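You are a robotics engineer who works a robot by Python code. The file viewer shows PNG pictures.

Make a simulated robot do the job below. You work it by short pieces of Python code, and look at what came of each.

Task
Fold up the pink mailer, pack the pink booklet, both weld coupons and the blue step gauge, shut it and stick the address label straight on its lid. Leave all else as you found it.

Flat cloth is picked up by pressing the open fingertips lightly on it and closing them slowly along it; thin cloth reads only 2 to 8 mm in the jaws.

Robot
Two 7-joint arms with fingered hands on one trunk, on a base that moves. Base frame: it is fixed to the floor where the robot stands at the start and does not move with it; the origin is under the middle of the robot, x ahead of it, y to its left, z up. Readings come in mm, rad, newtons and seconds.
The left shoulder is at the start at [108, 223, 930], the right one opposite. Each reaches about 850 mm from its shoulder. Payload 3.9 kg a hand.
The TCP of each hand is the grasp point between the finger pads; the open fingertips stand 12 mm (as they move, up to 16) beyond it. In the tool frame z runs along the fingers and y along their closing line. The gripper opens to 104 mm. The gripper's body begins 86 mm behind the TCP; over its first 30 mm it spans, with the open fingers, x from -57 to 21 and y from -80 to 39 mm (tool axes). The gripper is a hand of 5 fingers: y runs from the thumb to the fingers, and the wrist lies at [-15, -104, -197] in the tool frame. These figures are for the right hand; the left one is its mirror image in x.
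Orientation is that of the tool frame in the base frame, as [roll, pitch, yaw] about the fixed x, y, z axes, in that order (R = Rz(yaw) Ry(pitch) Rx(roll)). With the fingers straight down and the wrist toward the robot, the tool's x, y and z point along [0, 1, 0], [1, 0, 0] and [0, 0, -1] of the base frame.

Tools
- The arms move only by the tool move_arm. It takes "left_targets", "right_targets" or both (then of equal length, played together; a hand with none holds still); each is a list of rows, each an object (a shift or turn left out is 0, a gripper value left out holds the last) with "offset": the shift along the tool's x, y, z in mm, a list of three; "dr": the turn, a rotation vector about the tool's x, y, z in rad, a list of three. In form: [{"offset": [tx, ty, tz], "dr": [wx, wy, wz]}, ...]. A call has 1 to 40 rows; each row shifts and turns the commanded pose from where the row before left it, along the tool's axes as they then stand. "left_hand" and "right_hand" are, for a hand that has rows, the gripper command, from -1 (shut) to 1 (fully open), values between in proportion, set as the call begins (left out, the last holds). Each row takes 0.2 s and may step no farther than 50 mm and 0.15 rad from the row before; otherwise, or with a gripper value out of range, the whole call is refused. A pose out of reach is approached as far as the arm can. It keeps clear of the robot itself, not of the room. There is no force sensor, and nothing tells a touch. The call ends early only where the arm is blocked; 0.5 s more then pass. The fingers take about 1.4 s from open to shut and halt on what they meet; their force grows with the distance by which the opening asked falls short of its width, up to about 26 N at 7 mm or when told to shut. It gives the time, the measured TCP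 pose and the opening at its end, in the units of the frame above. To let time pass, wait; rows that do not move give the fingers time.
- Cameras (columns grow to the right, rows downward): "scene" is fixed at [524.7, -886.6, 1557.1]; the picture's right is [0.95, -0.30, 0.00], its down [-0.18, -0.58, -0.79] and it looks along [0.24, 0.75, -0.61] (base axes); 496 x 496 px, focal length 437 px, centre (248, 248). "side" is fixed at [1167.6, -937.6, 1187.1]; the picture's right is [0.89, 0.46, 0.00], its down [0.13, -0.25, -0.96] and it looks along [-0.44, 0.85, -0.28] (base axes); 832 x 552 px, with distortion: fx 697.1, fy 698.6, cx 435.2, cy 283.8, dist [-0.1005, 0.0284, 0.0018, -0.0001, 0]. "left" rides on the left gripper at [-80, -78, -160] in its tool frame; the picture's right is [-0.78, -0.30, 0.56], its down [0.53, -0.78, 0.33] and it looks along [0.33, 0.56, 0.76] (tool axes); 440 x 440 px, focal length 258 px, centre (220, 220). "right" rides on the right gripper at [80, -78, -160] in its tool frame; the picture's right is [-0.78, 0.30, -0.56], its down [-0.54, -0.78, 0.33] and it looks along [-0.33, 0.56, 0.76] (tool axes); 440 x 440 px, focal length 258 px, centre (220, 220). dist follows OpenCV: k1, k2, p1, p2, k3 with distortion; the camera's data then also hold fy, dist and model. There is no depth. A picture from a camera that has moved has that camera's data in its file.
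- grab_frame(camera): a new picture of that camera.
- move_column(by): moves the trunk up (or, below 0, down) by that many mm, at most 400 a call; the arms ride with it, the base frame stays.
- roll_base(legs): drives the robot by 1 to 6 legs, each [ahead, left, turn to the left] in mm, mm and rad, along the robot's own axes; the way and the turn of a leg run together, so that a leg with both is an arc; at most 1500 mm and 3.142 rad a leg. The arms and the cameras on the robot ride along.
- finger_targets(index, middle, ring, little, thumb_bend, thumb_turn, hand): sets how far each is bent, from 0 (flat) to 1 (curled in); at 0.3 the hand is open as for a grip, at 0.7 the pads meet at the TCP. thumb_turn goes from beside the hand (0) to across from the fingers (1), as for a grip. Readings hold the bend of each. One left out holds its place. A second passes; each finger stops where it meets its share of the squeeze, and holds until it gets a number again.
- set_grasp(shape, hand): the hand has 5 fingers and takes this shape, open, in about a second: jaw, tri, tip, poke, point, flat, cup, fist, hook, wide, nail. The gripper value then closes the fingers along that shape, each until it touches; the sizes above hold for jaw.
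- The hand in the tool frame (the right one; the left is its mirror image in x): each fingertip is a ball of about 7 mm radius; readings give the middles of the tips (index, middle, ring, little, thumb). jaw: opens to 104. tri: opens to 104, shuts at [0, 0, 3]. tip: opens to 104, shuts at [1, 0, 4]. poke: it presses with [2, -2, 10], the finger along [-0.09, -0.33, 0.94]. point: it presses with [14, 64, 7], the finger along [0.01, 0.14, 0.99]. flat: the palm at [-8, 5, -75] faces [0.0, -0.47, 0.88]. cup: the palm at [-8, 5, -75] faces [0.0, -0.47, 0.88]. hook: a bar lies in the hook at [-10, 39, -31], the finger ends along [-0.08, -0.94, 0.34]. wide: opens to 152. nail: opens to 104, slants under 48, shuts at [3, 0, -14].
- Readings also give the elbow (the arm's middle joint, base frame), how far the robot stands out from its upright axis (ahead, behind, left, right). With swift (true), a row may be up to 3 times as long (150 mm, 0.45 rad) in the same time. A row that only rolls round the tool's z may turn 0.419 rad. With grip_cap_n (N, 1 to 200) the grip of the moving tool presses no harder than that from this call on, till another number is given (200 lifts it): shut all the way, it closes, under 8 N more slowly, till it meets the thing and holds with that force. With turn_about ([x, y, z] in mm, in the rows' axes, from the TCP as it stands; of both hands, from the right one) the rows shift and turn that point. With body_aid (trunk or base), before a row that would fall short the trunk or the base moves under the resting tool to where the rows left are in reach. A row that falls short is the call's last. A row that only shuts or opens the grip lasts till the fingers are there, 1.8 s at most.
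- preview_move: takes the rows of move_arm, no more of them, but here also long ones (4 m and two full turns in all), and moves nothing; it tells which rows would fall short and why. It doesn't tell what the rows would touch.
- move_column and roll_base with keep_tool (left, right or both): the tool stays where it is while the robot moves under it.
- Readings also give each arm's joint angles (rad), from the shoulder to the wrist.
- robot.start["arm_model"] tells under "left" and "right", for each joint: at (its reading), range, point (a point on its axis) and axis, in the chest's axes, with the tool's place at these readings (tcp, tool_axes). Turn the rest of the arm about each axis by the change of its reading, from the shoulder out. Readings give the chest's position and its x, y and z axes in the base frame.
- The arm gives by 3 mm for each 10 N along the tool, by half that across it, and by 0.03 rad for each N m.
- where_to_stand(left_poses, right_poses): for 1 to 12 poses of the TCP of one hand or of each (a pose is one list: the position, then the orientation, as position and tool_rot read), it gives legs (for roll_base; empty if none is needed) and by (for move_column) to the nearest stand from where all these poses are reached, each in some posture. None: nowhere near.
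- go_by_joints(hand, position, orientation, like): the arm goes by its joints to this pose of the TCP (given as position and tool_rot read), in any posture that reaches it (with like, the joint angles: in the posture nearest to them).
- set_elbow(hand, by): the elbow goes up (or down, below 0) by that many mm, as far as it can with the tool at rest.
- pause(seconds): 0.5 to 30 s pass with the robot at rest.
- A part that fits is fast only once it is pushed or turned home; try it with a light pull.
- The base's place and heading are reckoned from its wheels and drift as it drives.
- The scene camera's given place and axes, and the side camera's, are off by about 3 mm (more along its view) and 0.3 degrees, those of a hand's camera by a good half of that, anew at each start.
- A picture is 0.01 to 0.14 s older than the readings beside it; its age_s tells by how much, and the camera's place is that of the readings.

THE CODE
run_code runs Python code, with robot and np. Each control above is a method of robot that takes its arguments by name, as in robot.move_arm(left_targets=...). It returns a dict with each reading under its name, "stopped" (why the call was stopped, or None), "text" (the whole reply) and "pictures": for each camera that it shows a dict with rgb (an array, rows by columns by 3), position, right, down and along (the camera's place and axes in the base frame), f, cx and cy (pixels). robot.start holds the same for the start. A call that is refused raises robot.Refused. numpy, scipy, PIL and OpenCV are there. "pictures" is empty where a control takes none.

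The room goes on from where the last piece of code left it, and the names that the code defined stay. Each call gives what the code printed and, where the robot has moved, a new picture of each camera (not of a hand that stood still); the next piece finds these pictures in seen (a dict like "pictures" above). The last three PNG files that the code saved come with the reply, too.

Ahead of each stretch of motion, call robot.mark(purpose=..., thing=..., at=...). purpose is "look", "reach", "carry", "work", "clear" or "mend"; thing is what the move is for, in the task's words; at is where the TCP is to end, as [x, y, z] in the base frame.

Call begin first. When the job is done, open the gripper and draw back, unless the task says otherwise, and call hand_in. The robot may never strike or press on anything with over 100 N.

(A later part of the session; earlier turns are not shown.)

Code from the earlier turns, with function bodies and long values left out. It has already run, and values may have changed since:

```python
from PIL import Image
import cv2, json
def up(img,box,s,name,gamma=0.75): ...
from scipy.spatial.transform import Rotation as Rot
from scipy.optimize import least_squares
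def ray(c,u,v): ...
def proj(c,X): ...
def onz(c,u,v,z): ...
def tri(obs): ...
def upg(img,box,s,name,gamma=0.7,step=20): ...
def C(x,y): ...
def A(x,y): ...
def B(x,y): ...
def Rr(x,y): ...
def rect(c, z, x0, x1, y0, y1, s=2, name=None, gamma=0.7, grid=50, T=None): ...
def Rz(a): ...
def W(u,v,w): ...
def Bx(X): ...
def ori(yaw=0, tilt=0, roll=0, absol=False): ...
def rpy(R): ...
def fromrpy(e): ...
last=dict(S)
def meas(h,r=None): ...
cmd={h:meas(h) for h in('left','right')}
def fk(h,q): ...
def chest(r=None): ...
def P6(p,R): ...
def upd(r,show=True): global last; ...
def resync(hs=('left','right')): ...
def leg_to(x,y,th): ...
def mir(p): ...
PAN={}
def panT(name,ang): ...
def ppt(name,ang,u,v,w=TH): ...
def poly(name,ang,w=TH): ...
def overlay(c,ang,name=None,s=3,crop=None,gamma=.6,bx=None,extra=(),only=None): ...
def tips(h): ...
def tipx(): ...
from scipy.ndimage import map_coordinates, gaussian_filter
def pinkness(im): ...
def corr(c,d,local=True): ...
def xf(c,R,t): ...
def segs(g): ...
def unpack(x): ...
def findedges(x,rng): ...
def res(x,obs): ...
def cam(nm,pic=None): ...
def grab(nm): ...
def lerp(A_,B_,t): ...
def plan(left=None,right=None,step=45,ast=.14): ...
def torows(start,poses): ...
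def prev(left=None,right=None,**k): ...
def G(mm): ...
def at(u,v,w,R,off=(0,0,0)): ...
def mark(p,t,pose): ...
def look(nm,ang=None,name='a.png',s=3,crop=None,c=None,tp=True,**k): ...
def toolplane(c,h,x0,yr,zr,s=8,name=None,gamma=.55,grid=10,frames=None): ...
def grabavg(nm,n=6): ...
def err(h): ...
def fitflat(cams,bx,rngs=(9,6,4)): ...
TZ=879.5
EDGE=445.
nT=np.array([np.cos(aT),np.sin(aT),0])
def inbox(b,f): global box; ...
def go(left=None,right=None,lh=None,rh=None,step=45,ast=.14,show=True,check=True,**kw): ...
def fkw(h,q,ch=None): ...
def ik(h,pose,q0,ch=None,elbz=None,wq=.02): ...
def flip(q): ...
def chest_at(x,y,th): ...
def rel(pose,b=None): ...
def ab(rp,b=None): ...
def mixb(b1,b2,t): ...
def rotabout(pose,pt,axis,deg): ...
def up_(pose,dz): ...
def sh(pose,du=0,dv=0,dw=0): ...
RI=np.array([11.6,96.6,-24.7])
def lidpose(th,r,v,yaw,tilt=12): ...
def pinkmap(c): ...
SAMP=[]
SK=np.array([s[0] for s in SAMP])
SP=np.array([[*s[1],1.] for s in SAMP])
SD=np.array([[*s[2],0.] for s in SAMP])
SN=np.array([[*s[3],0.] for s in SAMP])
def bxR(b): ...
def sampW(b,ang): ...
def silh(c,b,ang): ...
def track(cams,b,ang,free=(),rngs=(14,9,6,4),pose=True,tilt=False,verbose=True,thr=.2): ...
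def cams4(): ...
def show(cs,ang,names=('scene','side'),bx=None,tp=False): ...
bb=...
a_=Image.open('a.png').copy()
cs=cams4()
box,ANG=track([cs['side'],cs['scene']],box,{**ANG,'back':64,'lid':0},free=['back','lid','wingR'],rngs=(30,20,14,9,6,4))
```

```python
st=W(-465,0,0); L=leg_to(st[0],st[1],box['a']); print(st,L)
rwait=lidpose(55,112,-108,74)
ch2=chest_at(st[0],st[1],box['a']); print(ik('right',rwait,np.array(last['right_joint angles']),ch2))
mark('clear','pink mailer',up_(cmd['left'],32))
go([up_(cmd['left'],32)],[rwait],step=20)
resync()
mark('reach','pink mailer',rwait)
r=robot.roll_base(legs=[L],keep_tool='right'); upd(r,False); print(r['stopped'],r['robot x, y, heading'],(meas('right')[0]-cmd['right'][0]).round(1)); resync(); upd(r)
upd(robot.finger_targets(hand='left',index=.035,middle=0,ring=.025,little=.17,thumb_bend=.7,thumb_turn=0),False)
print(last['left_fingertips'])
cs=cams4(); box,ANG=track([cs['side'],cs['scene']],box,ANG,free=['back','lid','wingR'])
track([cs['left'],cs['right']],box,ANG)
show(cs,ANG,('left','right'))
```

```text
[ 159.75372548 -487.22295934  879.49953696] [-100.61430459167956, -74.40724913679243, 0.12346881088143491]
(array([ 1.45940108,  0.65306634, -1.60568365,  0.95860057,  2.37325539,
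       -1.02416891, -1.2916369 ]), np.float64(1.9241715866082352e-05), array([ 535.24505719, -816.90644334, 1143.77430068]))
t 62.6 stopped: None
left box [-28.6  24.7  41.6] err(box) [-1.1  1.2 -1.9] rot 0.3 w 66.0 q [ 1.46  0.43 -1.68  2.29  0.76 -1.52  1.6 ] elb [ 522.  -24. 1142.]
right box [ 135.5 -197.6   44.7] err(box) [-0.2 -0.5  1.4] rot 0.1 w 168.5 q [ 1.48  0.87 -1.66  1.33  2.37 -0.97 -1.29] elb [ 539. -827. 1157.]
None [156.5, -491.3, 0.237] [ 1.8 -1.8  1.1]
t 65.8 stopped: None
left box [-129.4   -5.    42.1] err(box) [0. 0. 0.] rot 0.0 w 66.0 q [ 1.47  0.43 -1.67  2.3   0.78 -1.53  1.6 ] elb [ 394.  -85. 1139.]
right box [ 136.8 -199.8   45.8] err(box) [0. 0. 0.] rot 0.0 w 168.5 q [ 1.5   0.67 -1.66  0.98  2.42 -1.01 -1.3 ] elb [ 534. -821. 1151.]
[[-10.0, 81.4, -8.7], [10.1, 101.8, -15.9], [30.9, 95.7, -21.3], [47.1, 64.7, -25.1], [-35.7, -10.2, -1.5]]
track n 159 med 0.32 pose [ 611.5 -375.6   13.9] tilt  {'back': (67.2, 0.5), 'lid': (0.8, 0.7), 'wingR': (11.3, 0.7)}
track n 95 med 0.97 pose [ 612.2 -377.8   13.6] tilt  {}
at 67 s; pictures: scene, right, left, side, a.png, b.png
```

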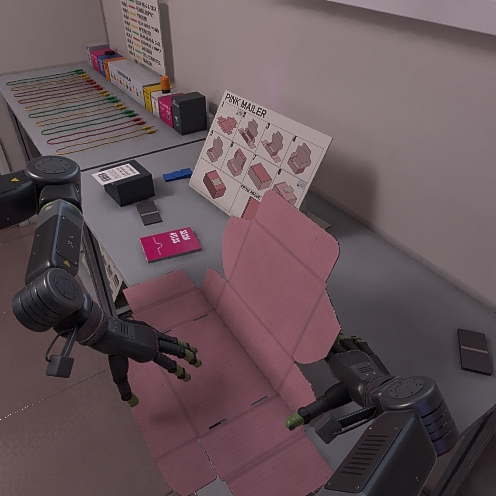

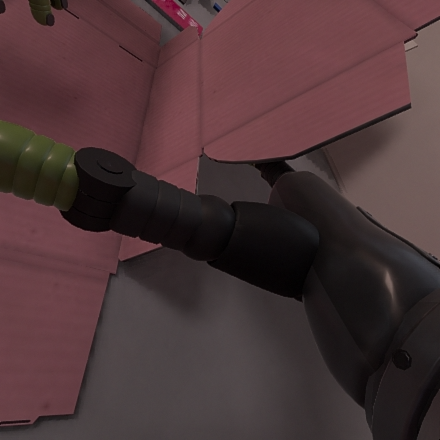

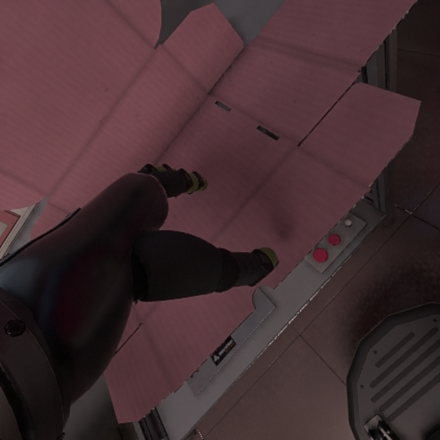

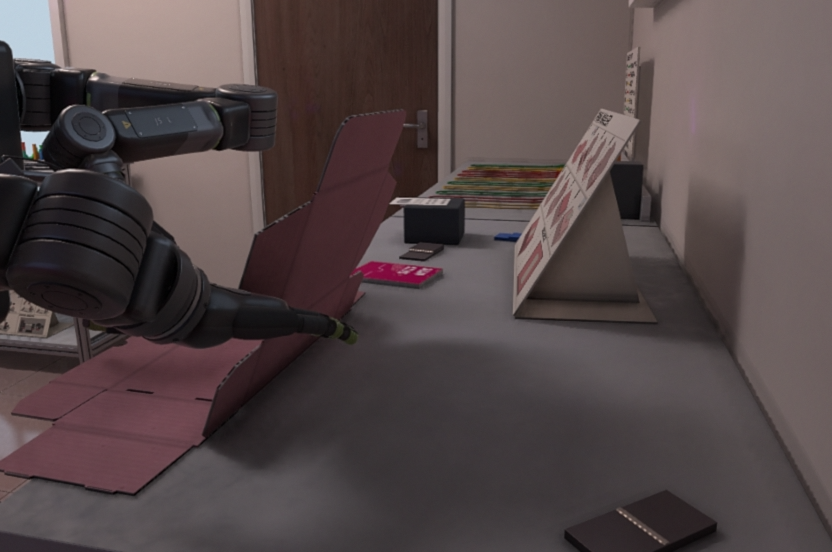

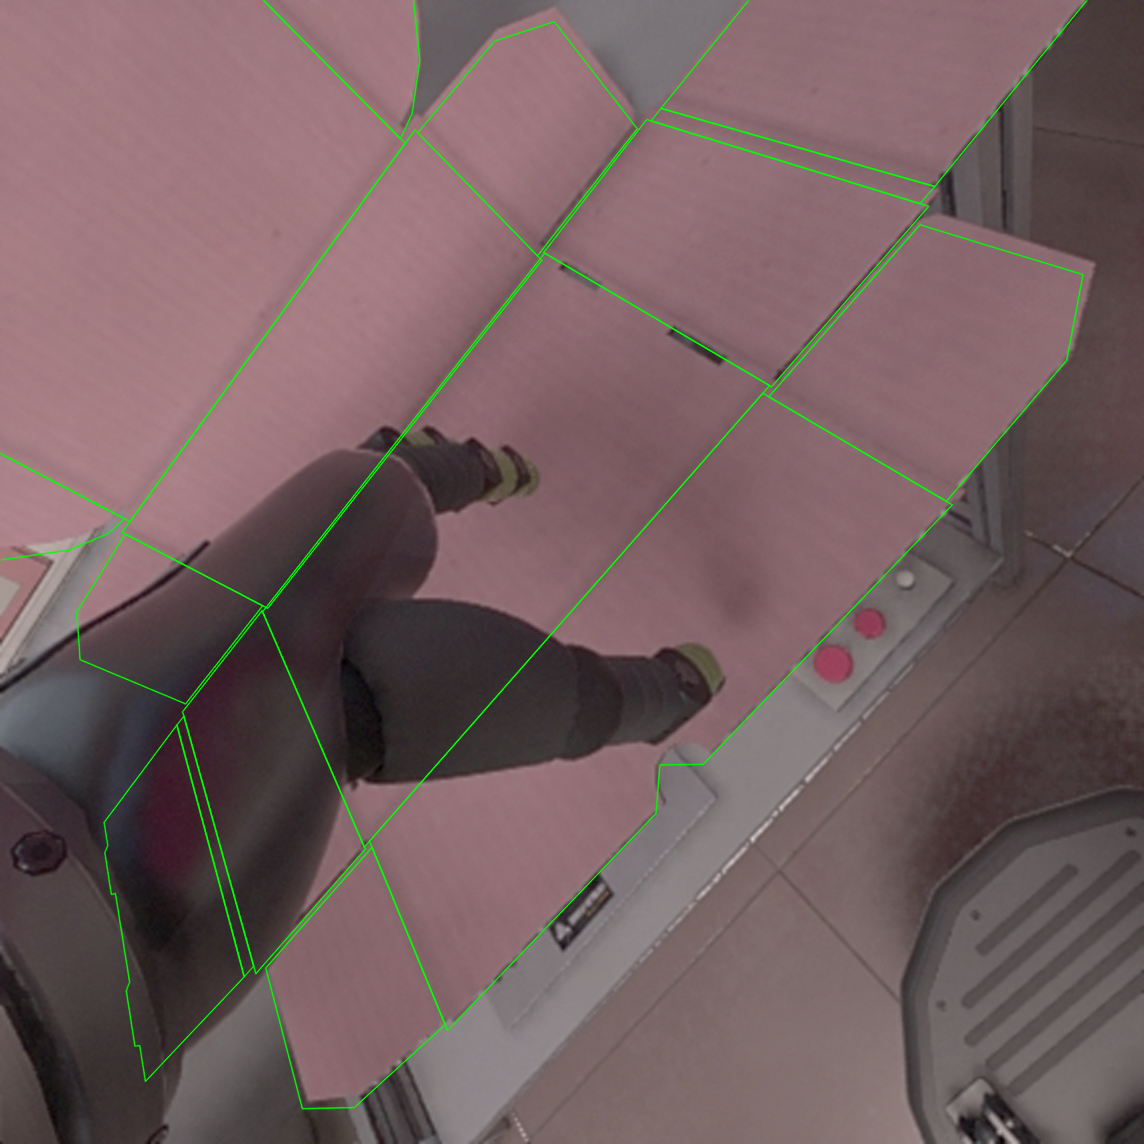

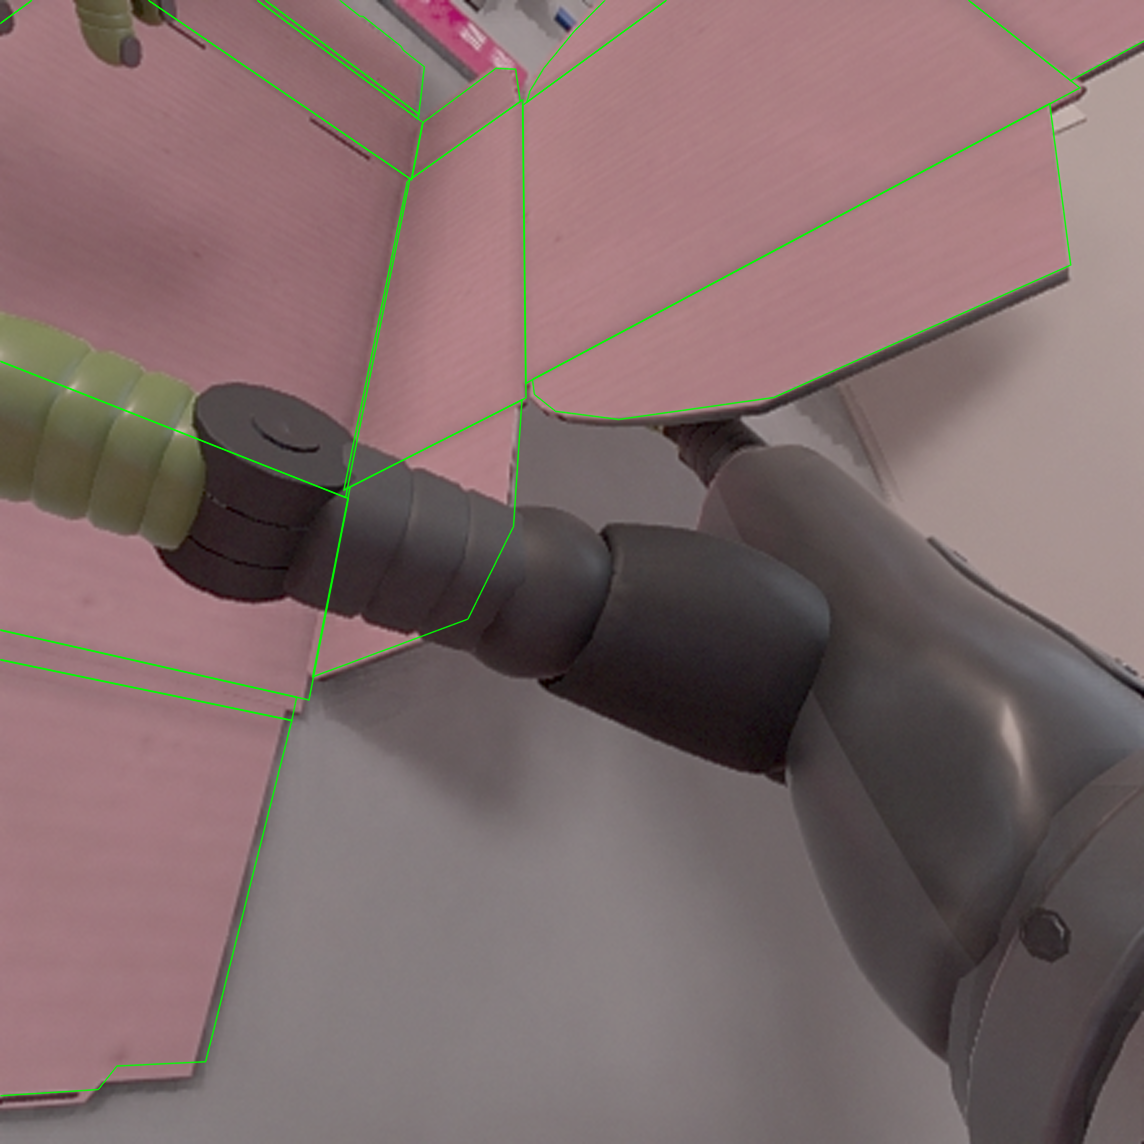

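```python
LMf=np.array([10.7,106,-20.1])
Rl=ori(-28,10)
mark('reach','pink mailer',at(14,-15,9,Rl,LMf))
mid=at(0,-25,62,ori(-27,5),LMf); print(Bx(mid[0]))
go([mid],step=3.5)
print(last['left_fingertips'],last['left_bend']); print(Bx(tips('left')).round(1))
```

```text
[-97.38409939  12.61078627  32.73797784]
t 69.9 stopped: None
left box [-98.1  12.9  33.2] err(box) [-0.7  0.3  0.5] rot 0.2 w 109.1 q [ 1.46  0.58 -1.73  2.3   0.59 -1.31  1.41] elb [ 361.  -47. 1135.]
right box [ 136.2 -199.8   46.1] err(box) [-0.3 -0.1  0.3] rot 0.1 w 168.5 q [ 1.5   0.67 -1.66  0.98  2.42 -1.01 -1.3 ] elb [ 534. -821. 1151.]
[[-10.6, 93.1, -20.0], [11.7, 105.7, -19.3], [30.9, 95.7, -21.3], [47.1, 64.7, -25.1], [-95.5, 9.8, -60.1]] [0.04, 0.01, 0.01, 0.17, 0.34, 0.13]
[[ -21.9  -38.1   61. ]
 [  -0.5  -24.1   61.4]
 [  -0.8   -2.4   62.6]
 [ -21.2   26.3   63.8]
 [-137.6  -74.3   93.7]]
at 70 s; pictures: scene, left, side
```

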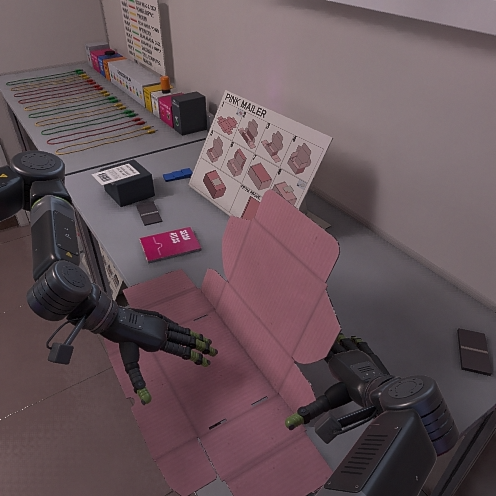

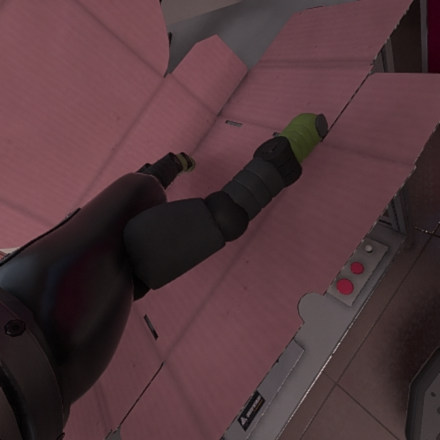

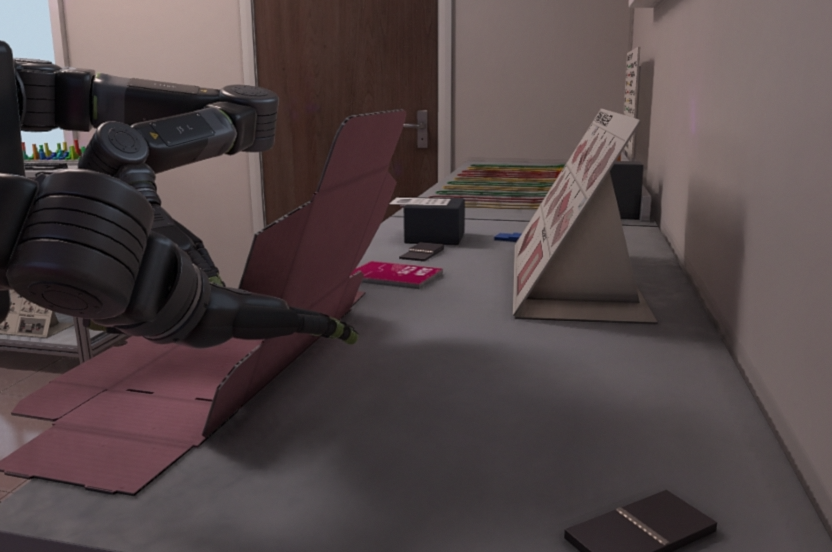

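```python
LMf=np.array(last['left_fingertips'][1])
Rl=ori(-28,7.5)
holdB=at(14,-18,4,Rl,LMf)
mark('reach','pink mailer',holdB)
go([at(14,-18,16,Rl,LMf),holdB],step=[25,5])
print(Bx(tips('left')).round(1))
path=[lidpose(70,106,-90,78),lidpose(85,102,-76,85),lidpose(100,100,-70,90),lidpose(113,98,-68,92),lidpose(125,97,-68,92),lidpose(136,96,-68,92)]
mark('work','pink mailer',path[-1])
go(right=path,step=16)
cs=cams4(); box,ANG=track([cs['side'],cs['scene']],box,{**ANG,'back':133,'lid':4},free=['back','lid','wingR','tuck'],rngs=(20,14,9,6,4))
show(cs,ANG,('scene','side','left'))
```

```text
t 71.6 stopped: None
left box [-81.4  18.9 -26.1] err(box) [ 0.4 -0.8  2.8] rot 0.9 w 110.6 q [ 1.32  0.62 -1.82  2.21  0.33 -1.17  1.42] elb [ 341.  -40. 1096.]
right box [ 135.  -199.5   45.8] err(box) [-1.5  0.2  0. ] rot 0.2 w 168.5 q [ 1.49  0.66 -1.66  0.98  2.42 -1.01 -1.3 ] elb [ 534. -821. 1151.]
[[  -7.6  -32.4    7.3]
 [  13.9  -18.6    8.4]
 [  16.5    3.7   13.4]
 [  -3.4   34.2    9.4]
 [-126.3  -66.7   37. ]]
t 74.6 stopped: None
left box [-83.6  19.3 -27.7] err(box) [-1.8 -0.4  1.2] rot 0.6 w 110.9 q [ 1.32  0.62 -1.82  2.22  0.33 -1.17  1.42] elb [ 342.  -38. 1098.]
right box [  27.4 -156.5   30.4] err(box) [-2.   0.3  0.5] rot 0.8 w 170.2 q [ 1.47  0.8  -1.67  1.39  2.37 -1.01 -1.35] elb [ 518. -861. 1147.]
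track n 228 med 0.17 pose [ 610.  -375.5   13. ] tilt  {'back': (130.4, 0.8), 'lid': (3.6, 1.3), 'wingR': (15.5, 1.9), 'tuck': (-0.6, 1.0)}
at 75 s; pictures: scene, right, left, side, a.png, b.png, c.png
```

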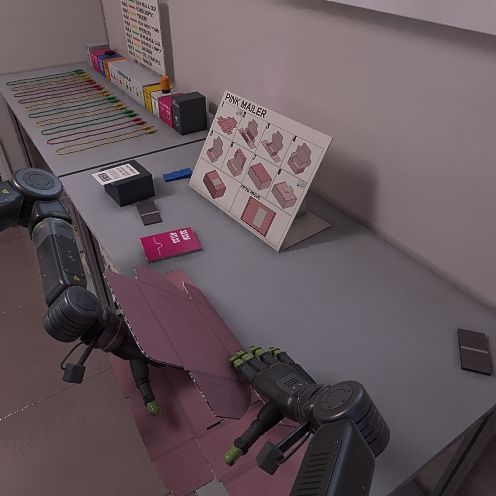

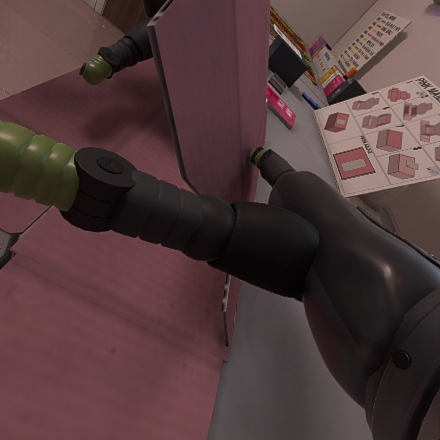

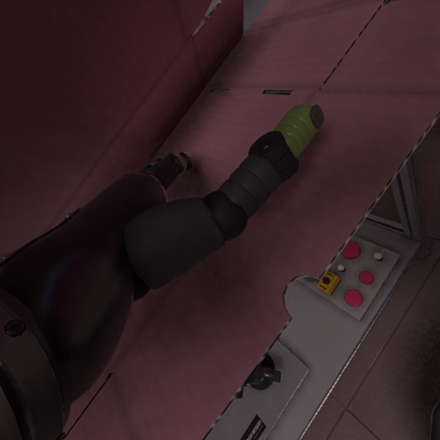

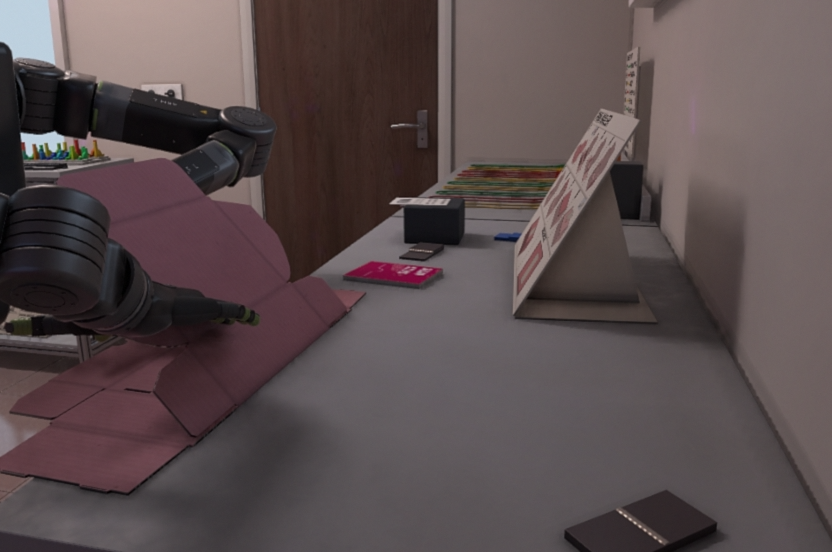

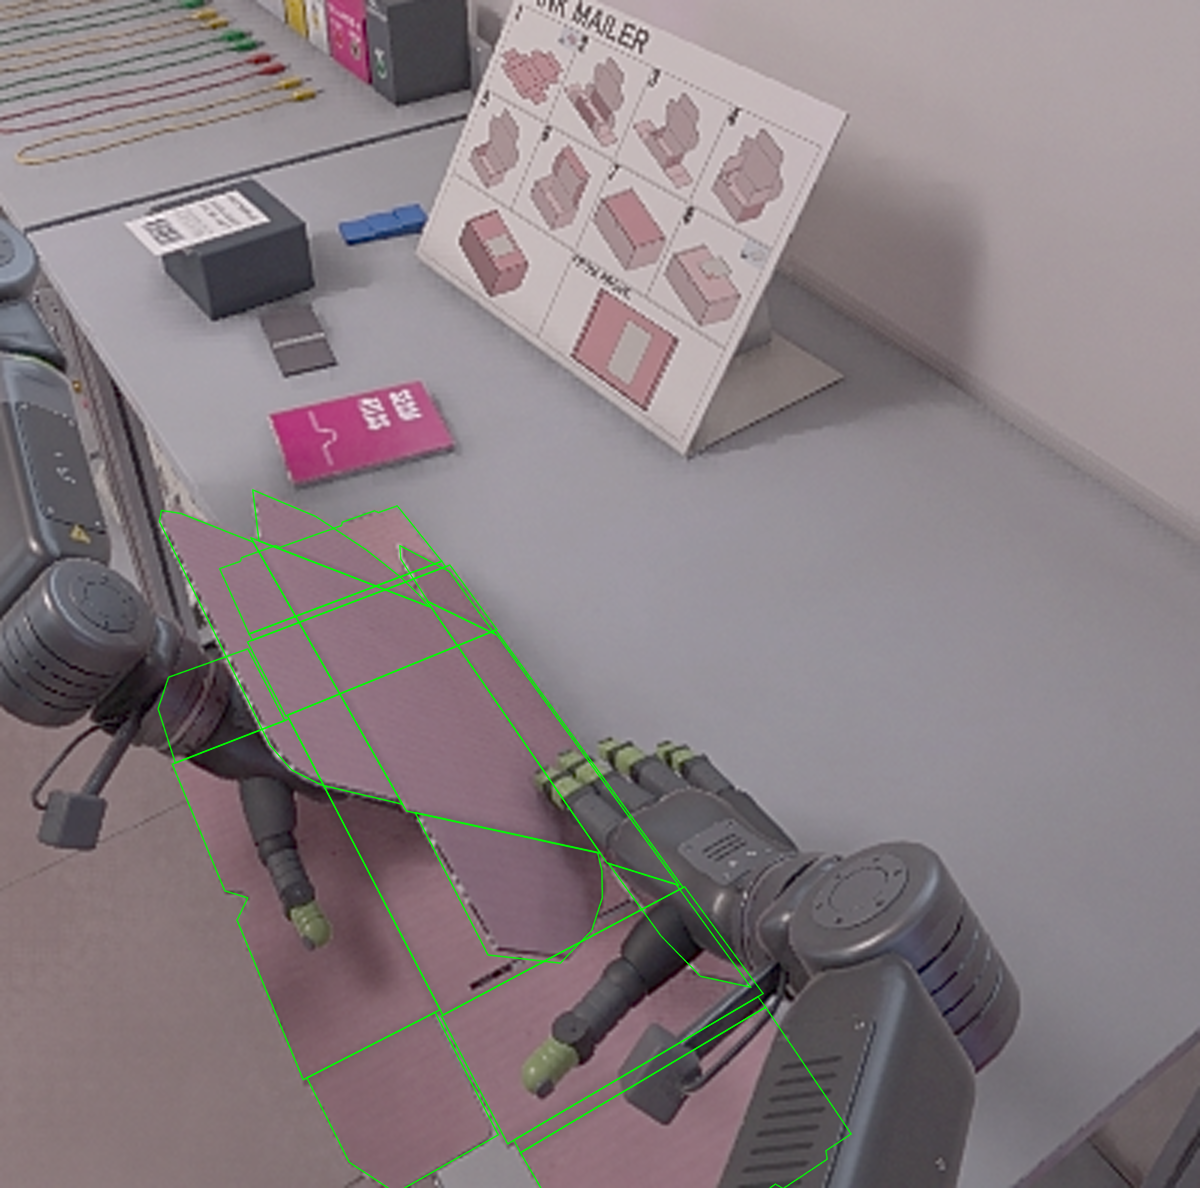

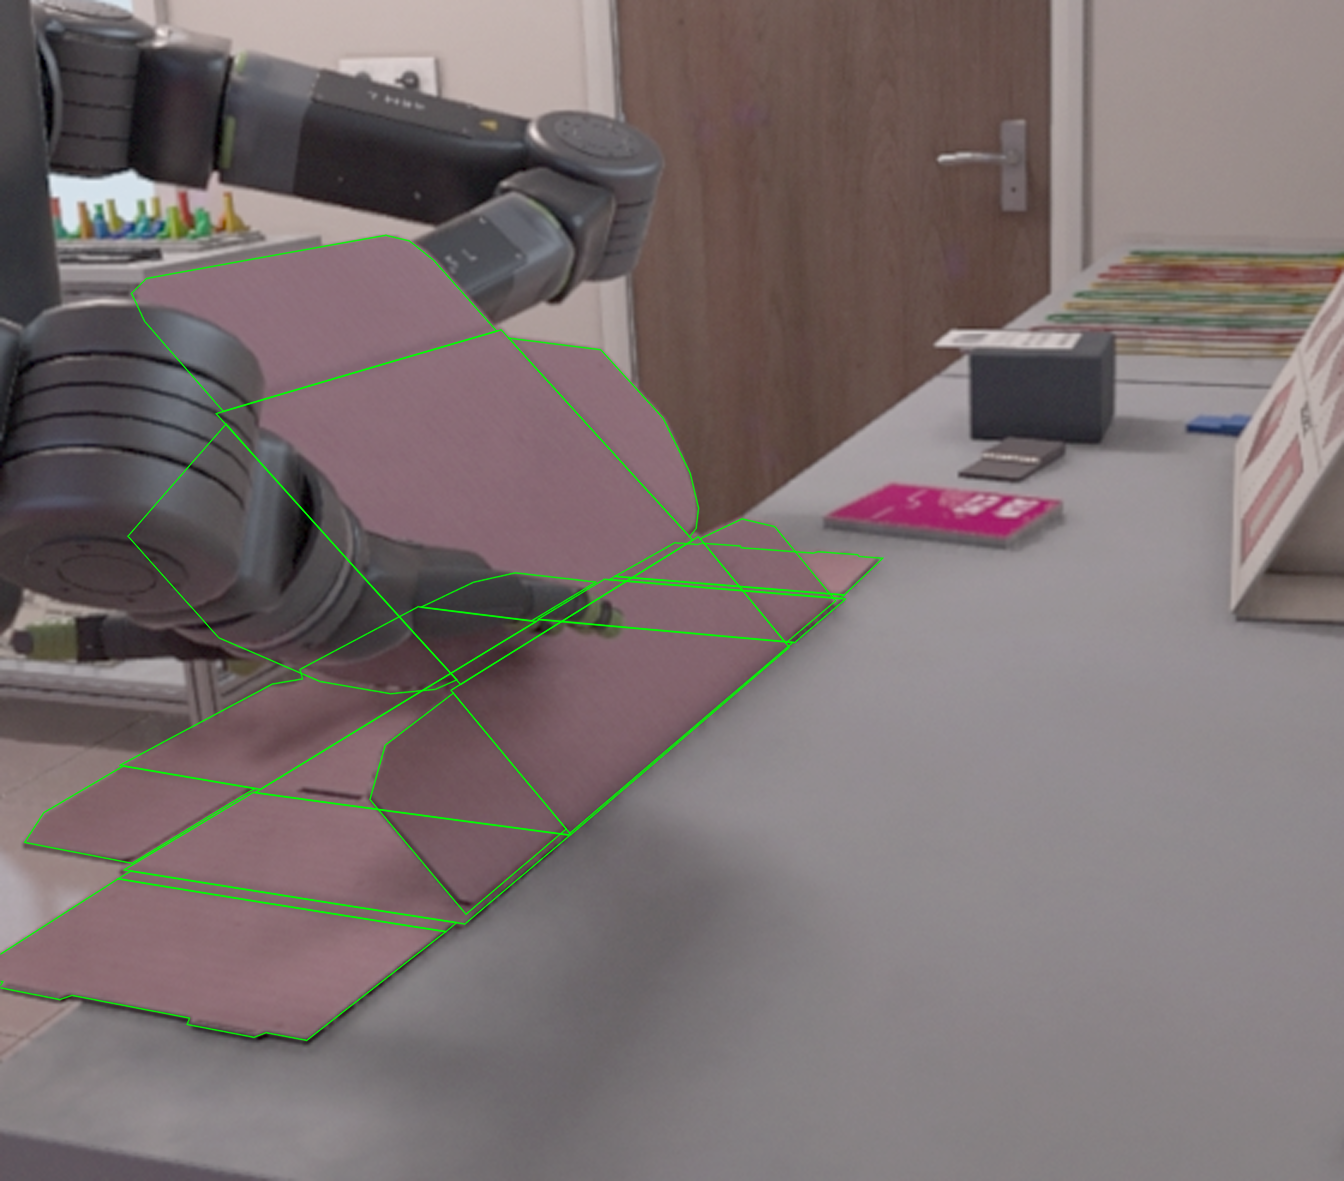

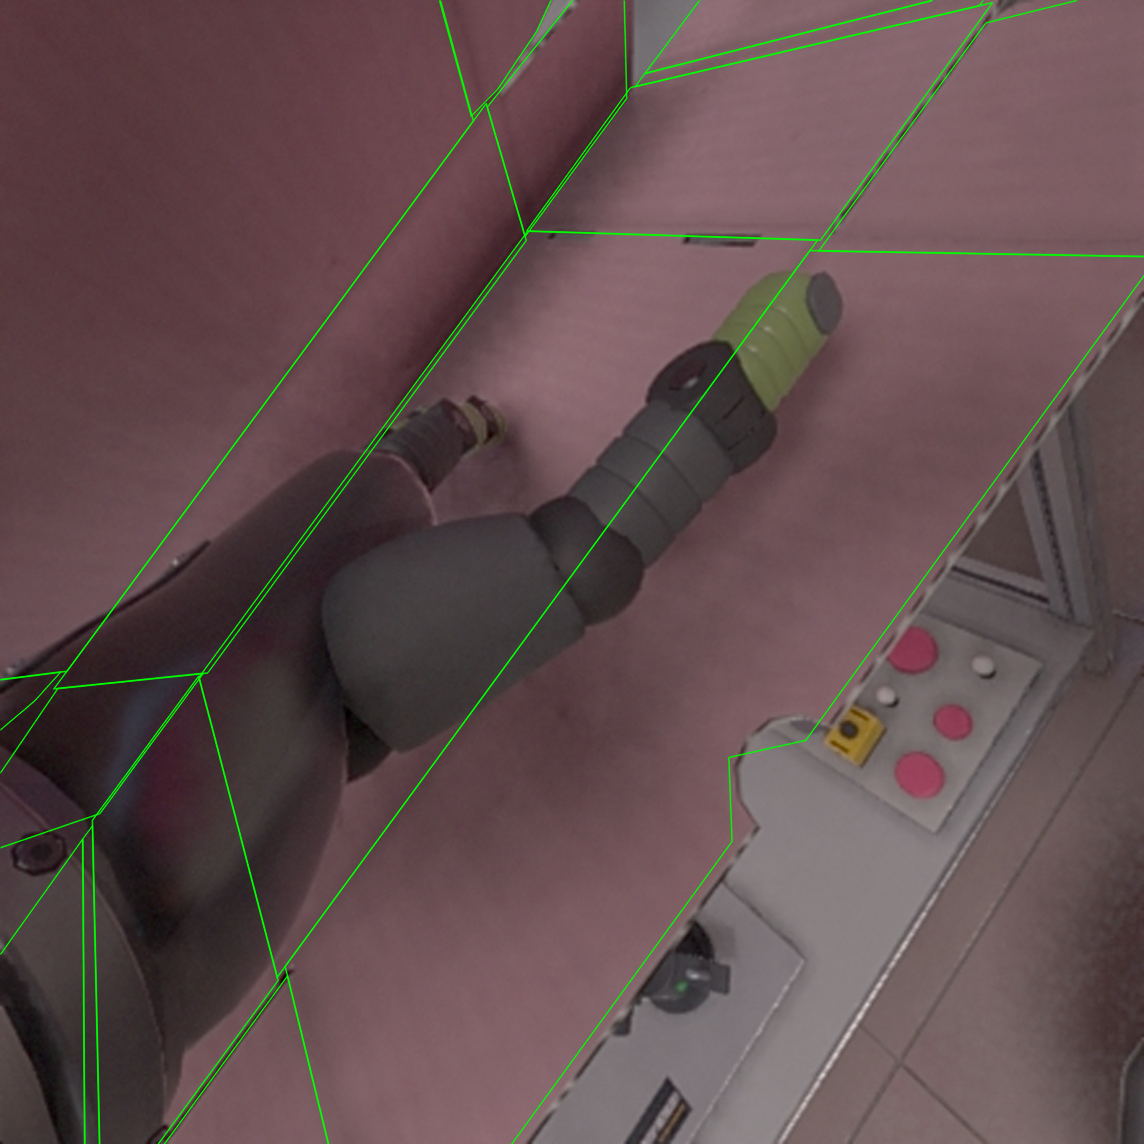

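```python
mark('work','pink mailer',lidpose(142,96,-68,92))
go(right=[lidpose(142,96,-68,92)],step=6,show=False)
cs=cams4(); box,ANG=track([cs['side'],cs['scene']],box,{**ANG,'back':136},free=['back','lid','wingR'])
path=[lidpose(120,98,-70,92),lidpose(98,100,-76,90),lidpose(74,102,-90,84)]
mark('clear','pink mailer',path[-1])
go(right=path,step=16)
cs=cams4(); box,ANG=track([cs['side'],cs['scene']],box,{**ANG,'back':88,'lid':1},free=['back','lid','wingR'],rngs=(30,20,14,9,6,4))
show(cs,ANG,('scene','side'))
```

```text
track n 227 med 0.2 pose [ 608.9 -375.8   12.7] tilt  {'back': (135.3, 0.9), 'lid': (4.5, 1.2), 'wingR': (29.9, 3.2)}
t 78.9 stopped: None
left box [-81.   17.3 -27.5] err(box) [-1.3 -0.3  1.4] rot 0.6 w 109.8 q [ 1.31  0.61 -1.82  2.21  0.32 -1.16  1.42] elb [ 341.  -42. 1098.]
right box [ 114.8 -179.6   51.3] err(box) [-1.6  0.5 -1. ] rot 0.3 w 169.1 q [ 1.49  0.66 -1.64  1.03  2.41 -1.09 -1.36] elb [ 537. -822. 1150.]
track n 175 med 0.37 pose [ 608.8 -376.2   12.7] tilt  {'back': (94.9, 0.7), 'lid': (3.3, 0.9), 'wingR': (10.9, 0.8)}
at 79 s; pictures: scene, right, side, a.png, b.png
```

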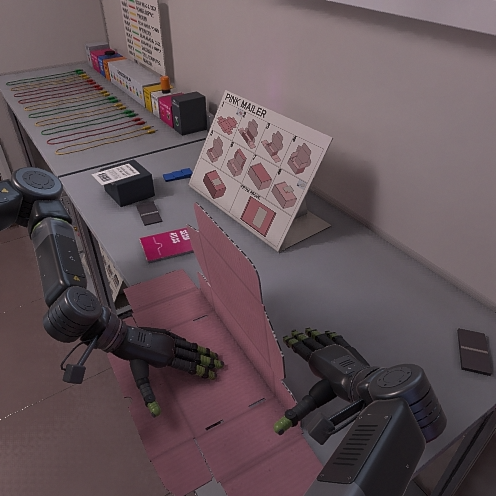

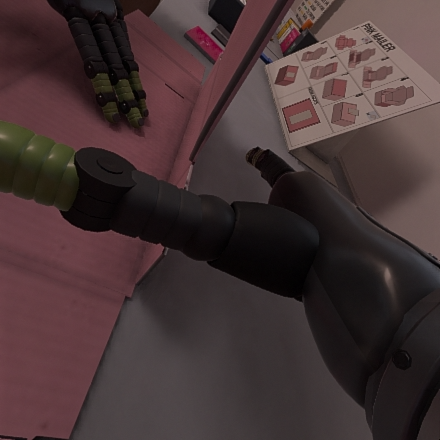

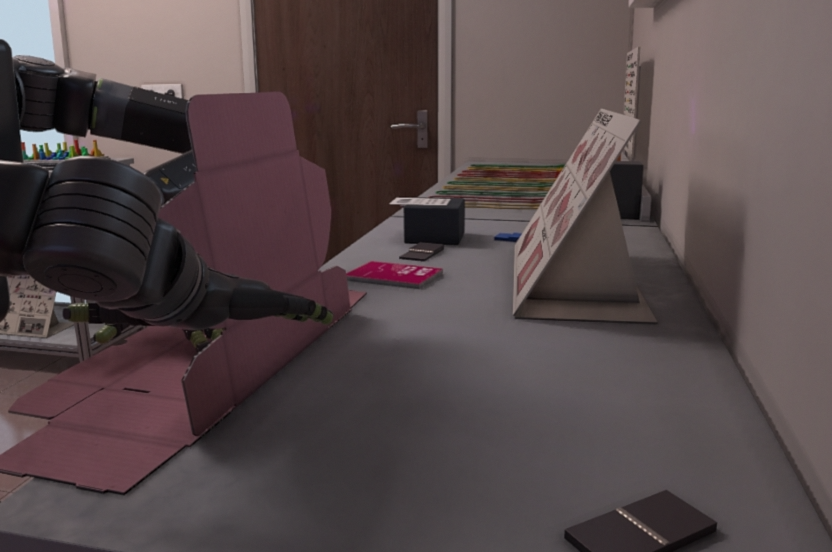

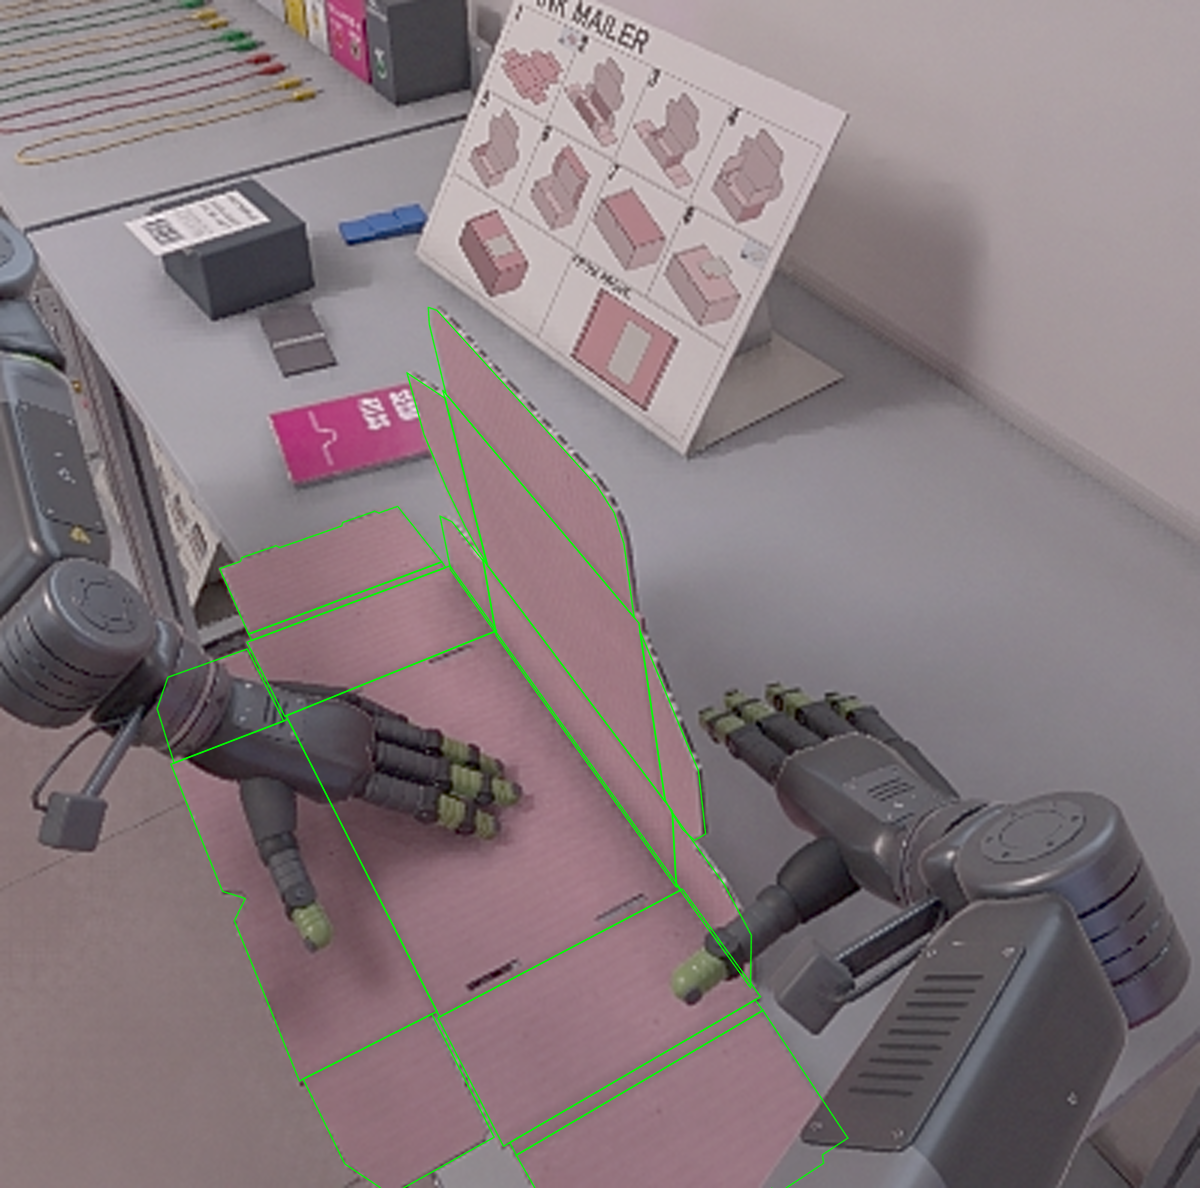

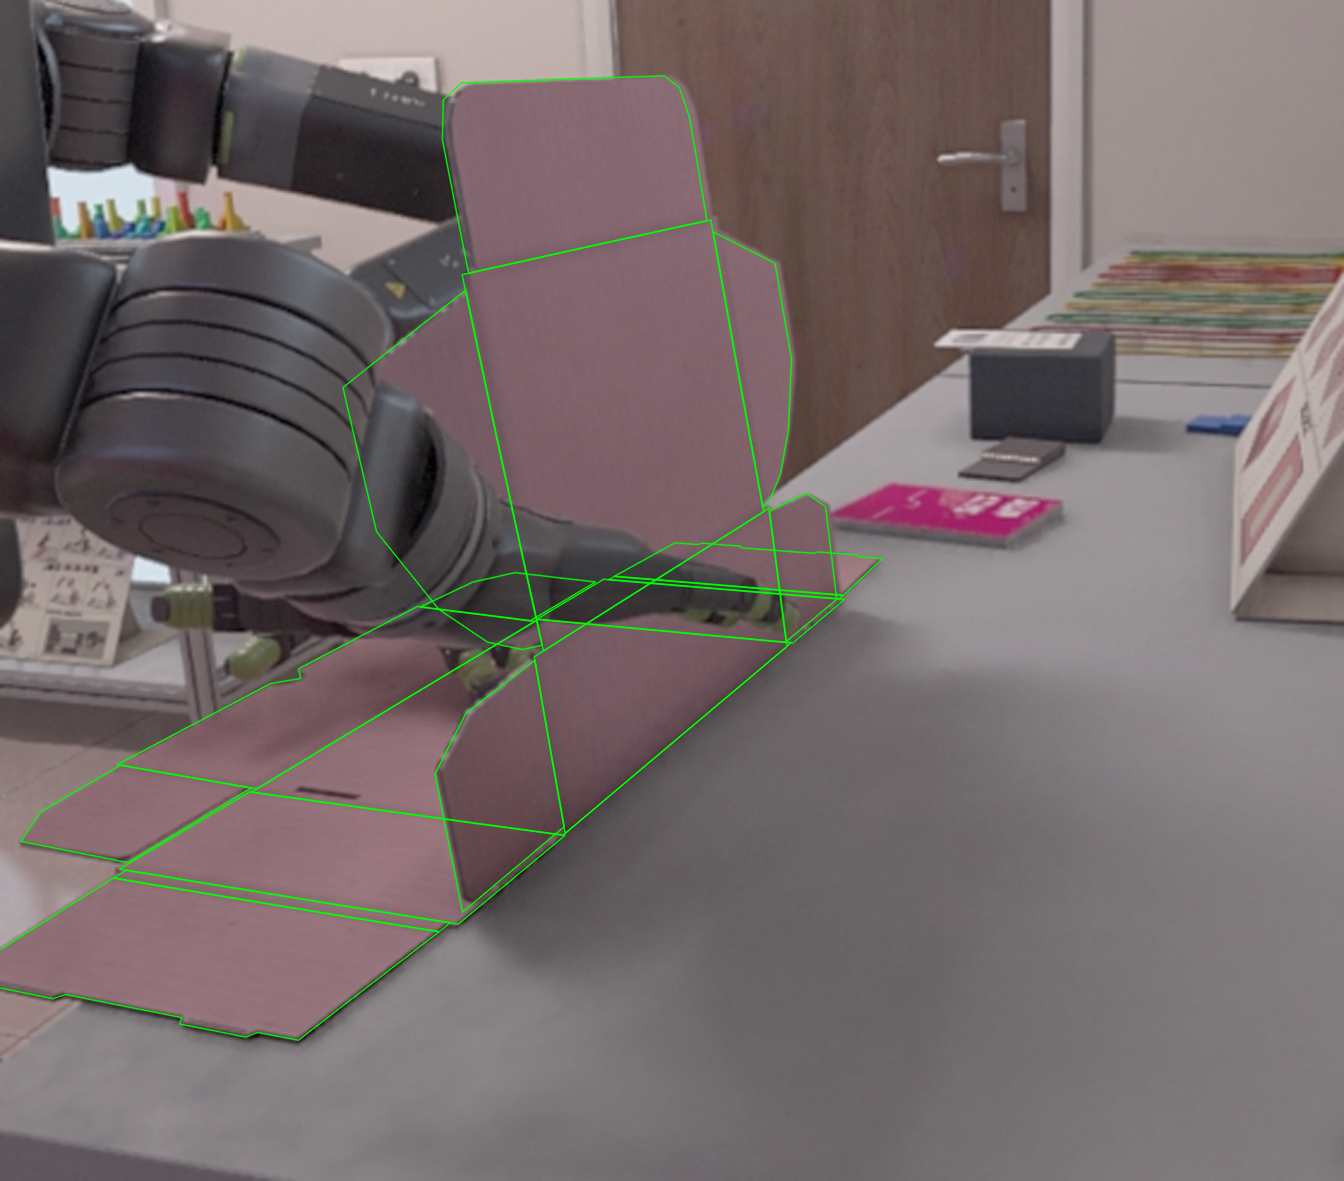

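```python
MCP=np.array([[9,27,-73],[-9,30,-74],[-28,27,-74],[-45,18,-77.]]); FL=[(43,25,18),(46,27,20),(43,26,18.5),(34,20,17)]
def chain(base,tip,L,back,ratio=.85):
    d=tip-base; D=np.linalg.norm(d); e=d/D; nb=back-e*(back@e); nb/=np.linalg.norm(nb)
    def pts(a):
        an=np.cumsum([0,a,a*ratio]); P_=np.cumsum(np.array([[l*np.cos(t),-l*np.sin(t)] for l,t in zip(L,an)]),0); return P_
    lo,hi=0,1.9
    for _ in range(20):
        m=(lo+hi)/2
        if np.linalg.norm(pts(m)[-1])>D: lo=m
        else: hi=m
    P_=pts(lo); t=-np.arctan2(P_[-1,1],P_[-1,0]); P_=P_@np.array([[np.cos(t),np.sin(t)],[-np.sin(t),np.cos(t)]]); P_*=D/np.linalg.norm(P_[-1])
    return [base]+[base+e*p[0]+nb*p[1] for p in P_]
def handmodel(h,tp=None):
    tp=np.array(last[h+'_fingertips'] if tp is None else tp,float).copy()
    if h=='left': tp[:,0]*=-1
    S_=[]
    def cap(a,b,r0,r1,nm):
        a,b=np.array(a,float),np.array(b,float); k=max(2,int(np.linalg.norm(b-a)/7)+1)
        for t in np.linspace(0,1,k): S_.append((a+(b-a)*t,r0+(r1-r0)*t,nm))
    for i,nm in enumerate(('index','middle','ring','little')):
        d=tp[i]-MCP[i]; J=chain(MCP[i],tp[i],FL[i],np.array([0,d[2],-d[1]]))
        cap(J[0],J[1],11,9.5,nm+'1');cap(J[1],J[2],9.5,8.5,nm+'2');cap(J[2],J[3],8.5,7.2,nm+'3')
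        cap(MCP[i]+[0,-3,-3],[-15+(MCP[i][0]+17)*.75,-45,-115],14,19,'palm')
    cm=np.array([3,-35,-100.]); J=chain(cm,tp[4],(48,38,28),np.array([.3,-1,-.3]),1.3)
    cap(J[0],J[1],19,14,'thumb1');cap(J[1],J[2],12,10.5,'thumb2');cap(J[2],J[3],10.5,9,'thumb3')
    ax=np.array([0,.602,.799]); wr=np.array([-15,-104,-197.])
    cap(wr+ax*95,wr+ax*60,30,42,'flange');cap(wr+ax*60,wr,42,50,'wrist');cap([25,-80,-160],[80,-78,-160],10,10,'cam');cap([88,-88,-172],[84,-82,-166],24,24,'cam')
    C_=np.array([s[0] for s in S_]);
    if h=='left': C_[:,0]*=-1
    return C_,np.array([s[1] for s in S_]),np.array([s[2] for s in S_])
def pdist(Xb,k,ang):
    R,t=panT(k,ang); Lc=(Xb-t)@R; pl=np.array(PAN[k][2],float); p=Lc[:,:2]
    a=np.roll(pl,1,0); d=pl-a; tt=np.clip(((p[:,None]-a)*d).sum(2)/(d*d).sum(1),0,1); de=np.linalg.norm(p[:,None]-a-tt[...,None]*d,axis=2).min(1)
    ins=(((a[:,1]>p[:,None,1])!=(pl[:,1]>p[:,None,1]))&(p[:,None,0]<a[:,0]+d[:,0]*(p[:,None,1]-a[:,1])/np.where(d[:,1]==0,1e-9,d[:,1]))).sum(1)%2==1
    return np.hypot(np.where(ins,0,de),Lc[:,2]-1)-1
def handB(hm,pose): return Bx(hm[0]@pose[1].T+pose[0])
def clear(hm,pose,ang,skip=(),lim=6):
    Xb=handB(hm,pose); out={}
    for k in PAN:
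        if k in skip: continue
        d=pdist(Xb,k,ang)-hm[1]; i=d.argmin()
        if d[i]<lim: out[k]=(round(float(d[i]),1),str(hm[2][i]))
    Xw=hm[0]@pose[1].T+pose[0]; d=np.hypot(np.maximum(EDGE-Xw@nT,0),np.maximum(Xw[:,2]-TZ,0))-hm[1]; i=d.argmin()
    if d[i]<lim: out['table']=(round(float(d[i]),1),str(hm[2][i]))
    return out
def hh(hm1,p1,hm2,p2):
    A1,A2=handB(hm1,p1),handB(hm2,p2); d=np.linalg.norm(A1[:,None]-A2,axis=2)-hm1[1][:,None]-hm2[1]; i,j=np.unravel_index(d.argmin(),d.shape); return round(float(d[i,j])),str(hm1[2][i]),str(hm2[2][j])
def sim(h,wps,ang,key,pans=None,tp=None,other=None,start=None,lim=5,back=40):
    hm=handmodel(h,tp); a=dict(ang); cur=start or cmd[h]; pans=pans or [key]; rest=a.get(key,0)
    for wi,wp in enumerate(wps):
        k=max(1,int(np.linalg.norm(wp[0]-cur[0])/3),int(Rot.from_matrix(cur[1].T@wp[1]).magnitude()/.02)); worst={}; who=None
        for j in range(1,k+1):
            po=lerp(cur,wp,j/k); Xb=handB(hm,po)
            def gap(x):
                b={**a,key:x}; ds=[pdist(Xb,p,b)-hm[1] for p in pans]; m=min(range(len(ds)),key=lambda i:ds[i].min()); return ds[m].min(),pans[m],str(hm[2][ds[m].argmin()])
            if key:
                x=a.get(key,0); n_=0
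                while gap(x)[0]<0 and n_<40: x+=.5; n_+=1
                if n_>=40: print('  JAM',wi,j,gap(a.get(key,0)))
                if n_==0:
                    while x-1>=rest and gap(x-1)[0]>0: x-=1
                a[key]=x; rest=max(rest,x-back); who=gap(x)
            if j%3==0 or j==k:
                for kk,v in clear(hm,po,a,skip=pans if key else (),lim=lim).items():
                    if kk not in worst or v[0]<worst[kk][0]: worst[kk]=v
        print(wi,key,a.get(key),who and (round(who[0],1),)+who[1:],worst,hh(hm,wp,*other) if other else ''); cur=wp
    return a
def drawhand(nm,h,name,c=None):
    c=c or grab(nm); hm=handmodel(h); p,R=meas(h); overlay(c,None,name,2.5,extra=[(R@x+p,r) for x,r in zip(hm[0][::2],hm[1][::2])])
drawhand('scene','right','a.png'); drawhand('right','left','b.png')
def tabpt(corner,phi,r,w,off=8.5):
    su={'b':1,'f':-1}[corner[0]]; sv={'L':1,'R':-1}[corner[1]]; t=np.radians(phi)
    return (su*(77.5-r*np.sin(t)+off*np.cos(t)),sv*(117+r*np.cos(t)+off*np.sin(t)),w)
hmL=handmodel('left')
wps=[at(112,-160,62,ori(88,10),RI),at(*tabpt('bR',-4,56,44),ori(92,10),RI)]+[at(*tabpt('bR',p,r,44,o),ori(y,10),RI) for p,r,y,o in[(25,56,92,8.5),(50,60,88,8.5),(75,68,78,10),(100,76,64,14),(120,78,52,17),(130,78,45,18)]]
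sim('right',wps,ANG,'btR',other=(hmL,cmd['left']));
```

```text
0 btR -0.06049505055649918 (np.float64(30.6), 'btR', 'index3') {} (163, 'index3', 'middle3')
1 btR -0.06049505055649918 (np.float64(7.1), 'btR', 'index3') {} (157, 'index3', 'index3')
2 btR 21.439504949443503 (np.float64(0.0), 'btR', 'index3') {} (143, 'middle3', 'index3')
3 btR 47.4395049494435 (np.float64(0.4), 'btR', 'index3') {} (125, 'middle3', 'index3')
4 btR 72.4395049494435 (np.float64(0.4), 'btR', 'index3') {} (104, 'middle3', 'index3')
5 btR 97.4395049494435 (np.float64(0.3), 'btR', 'middle3') {} (78, 'index3', 'index3')
6 btR 118.9395049494435 (np.float64(0.3), 'btR', 'middle3') {} (56, 'index3', 'index3')
7 btR 129.43950494944352 (np.float64(0.2), 'btR', 'middle3') {} (46, 'index3', 'index3')
at 79 s; pictures: a.png, b.png
```

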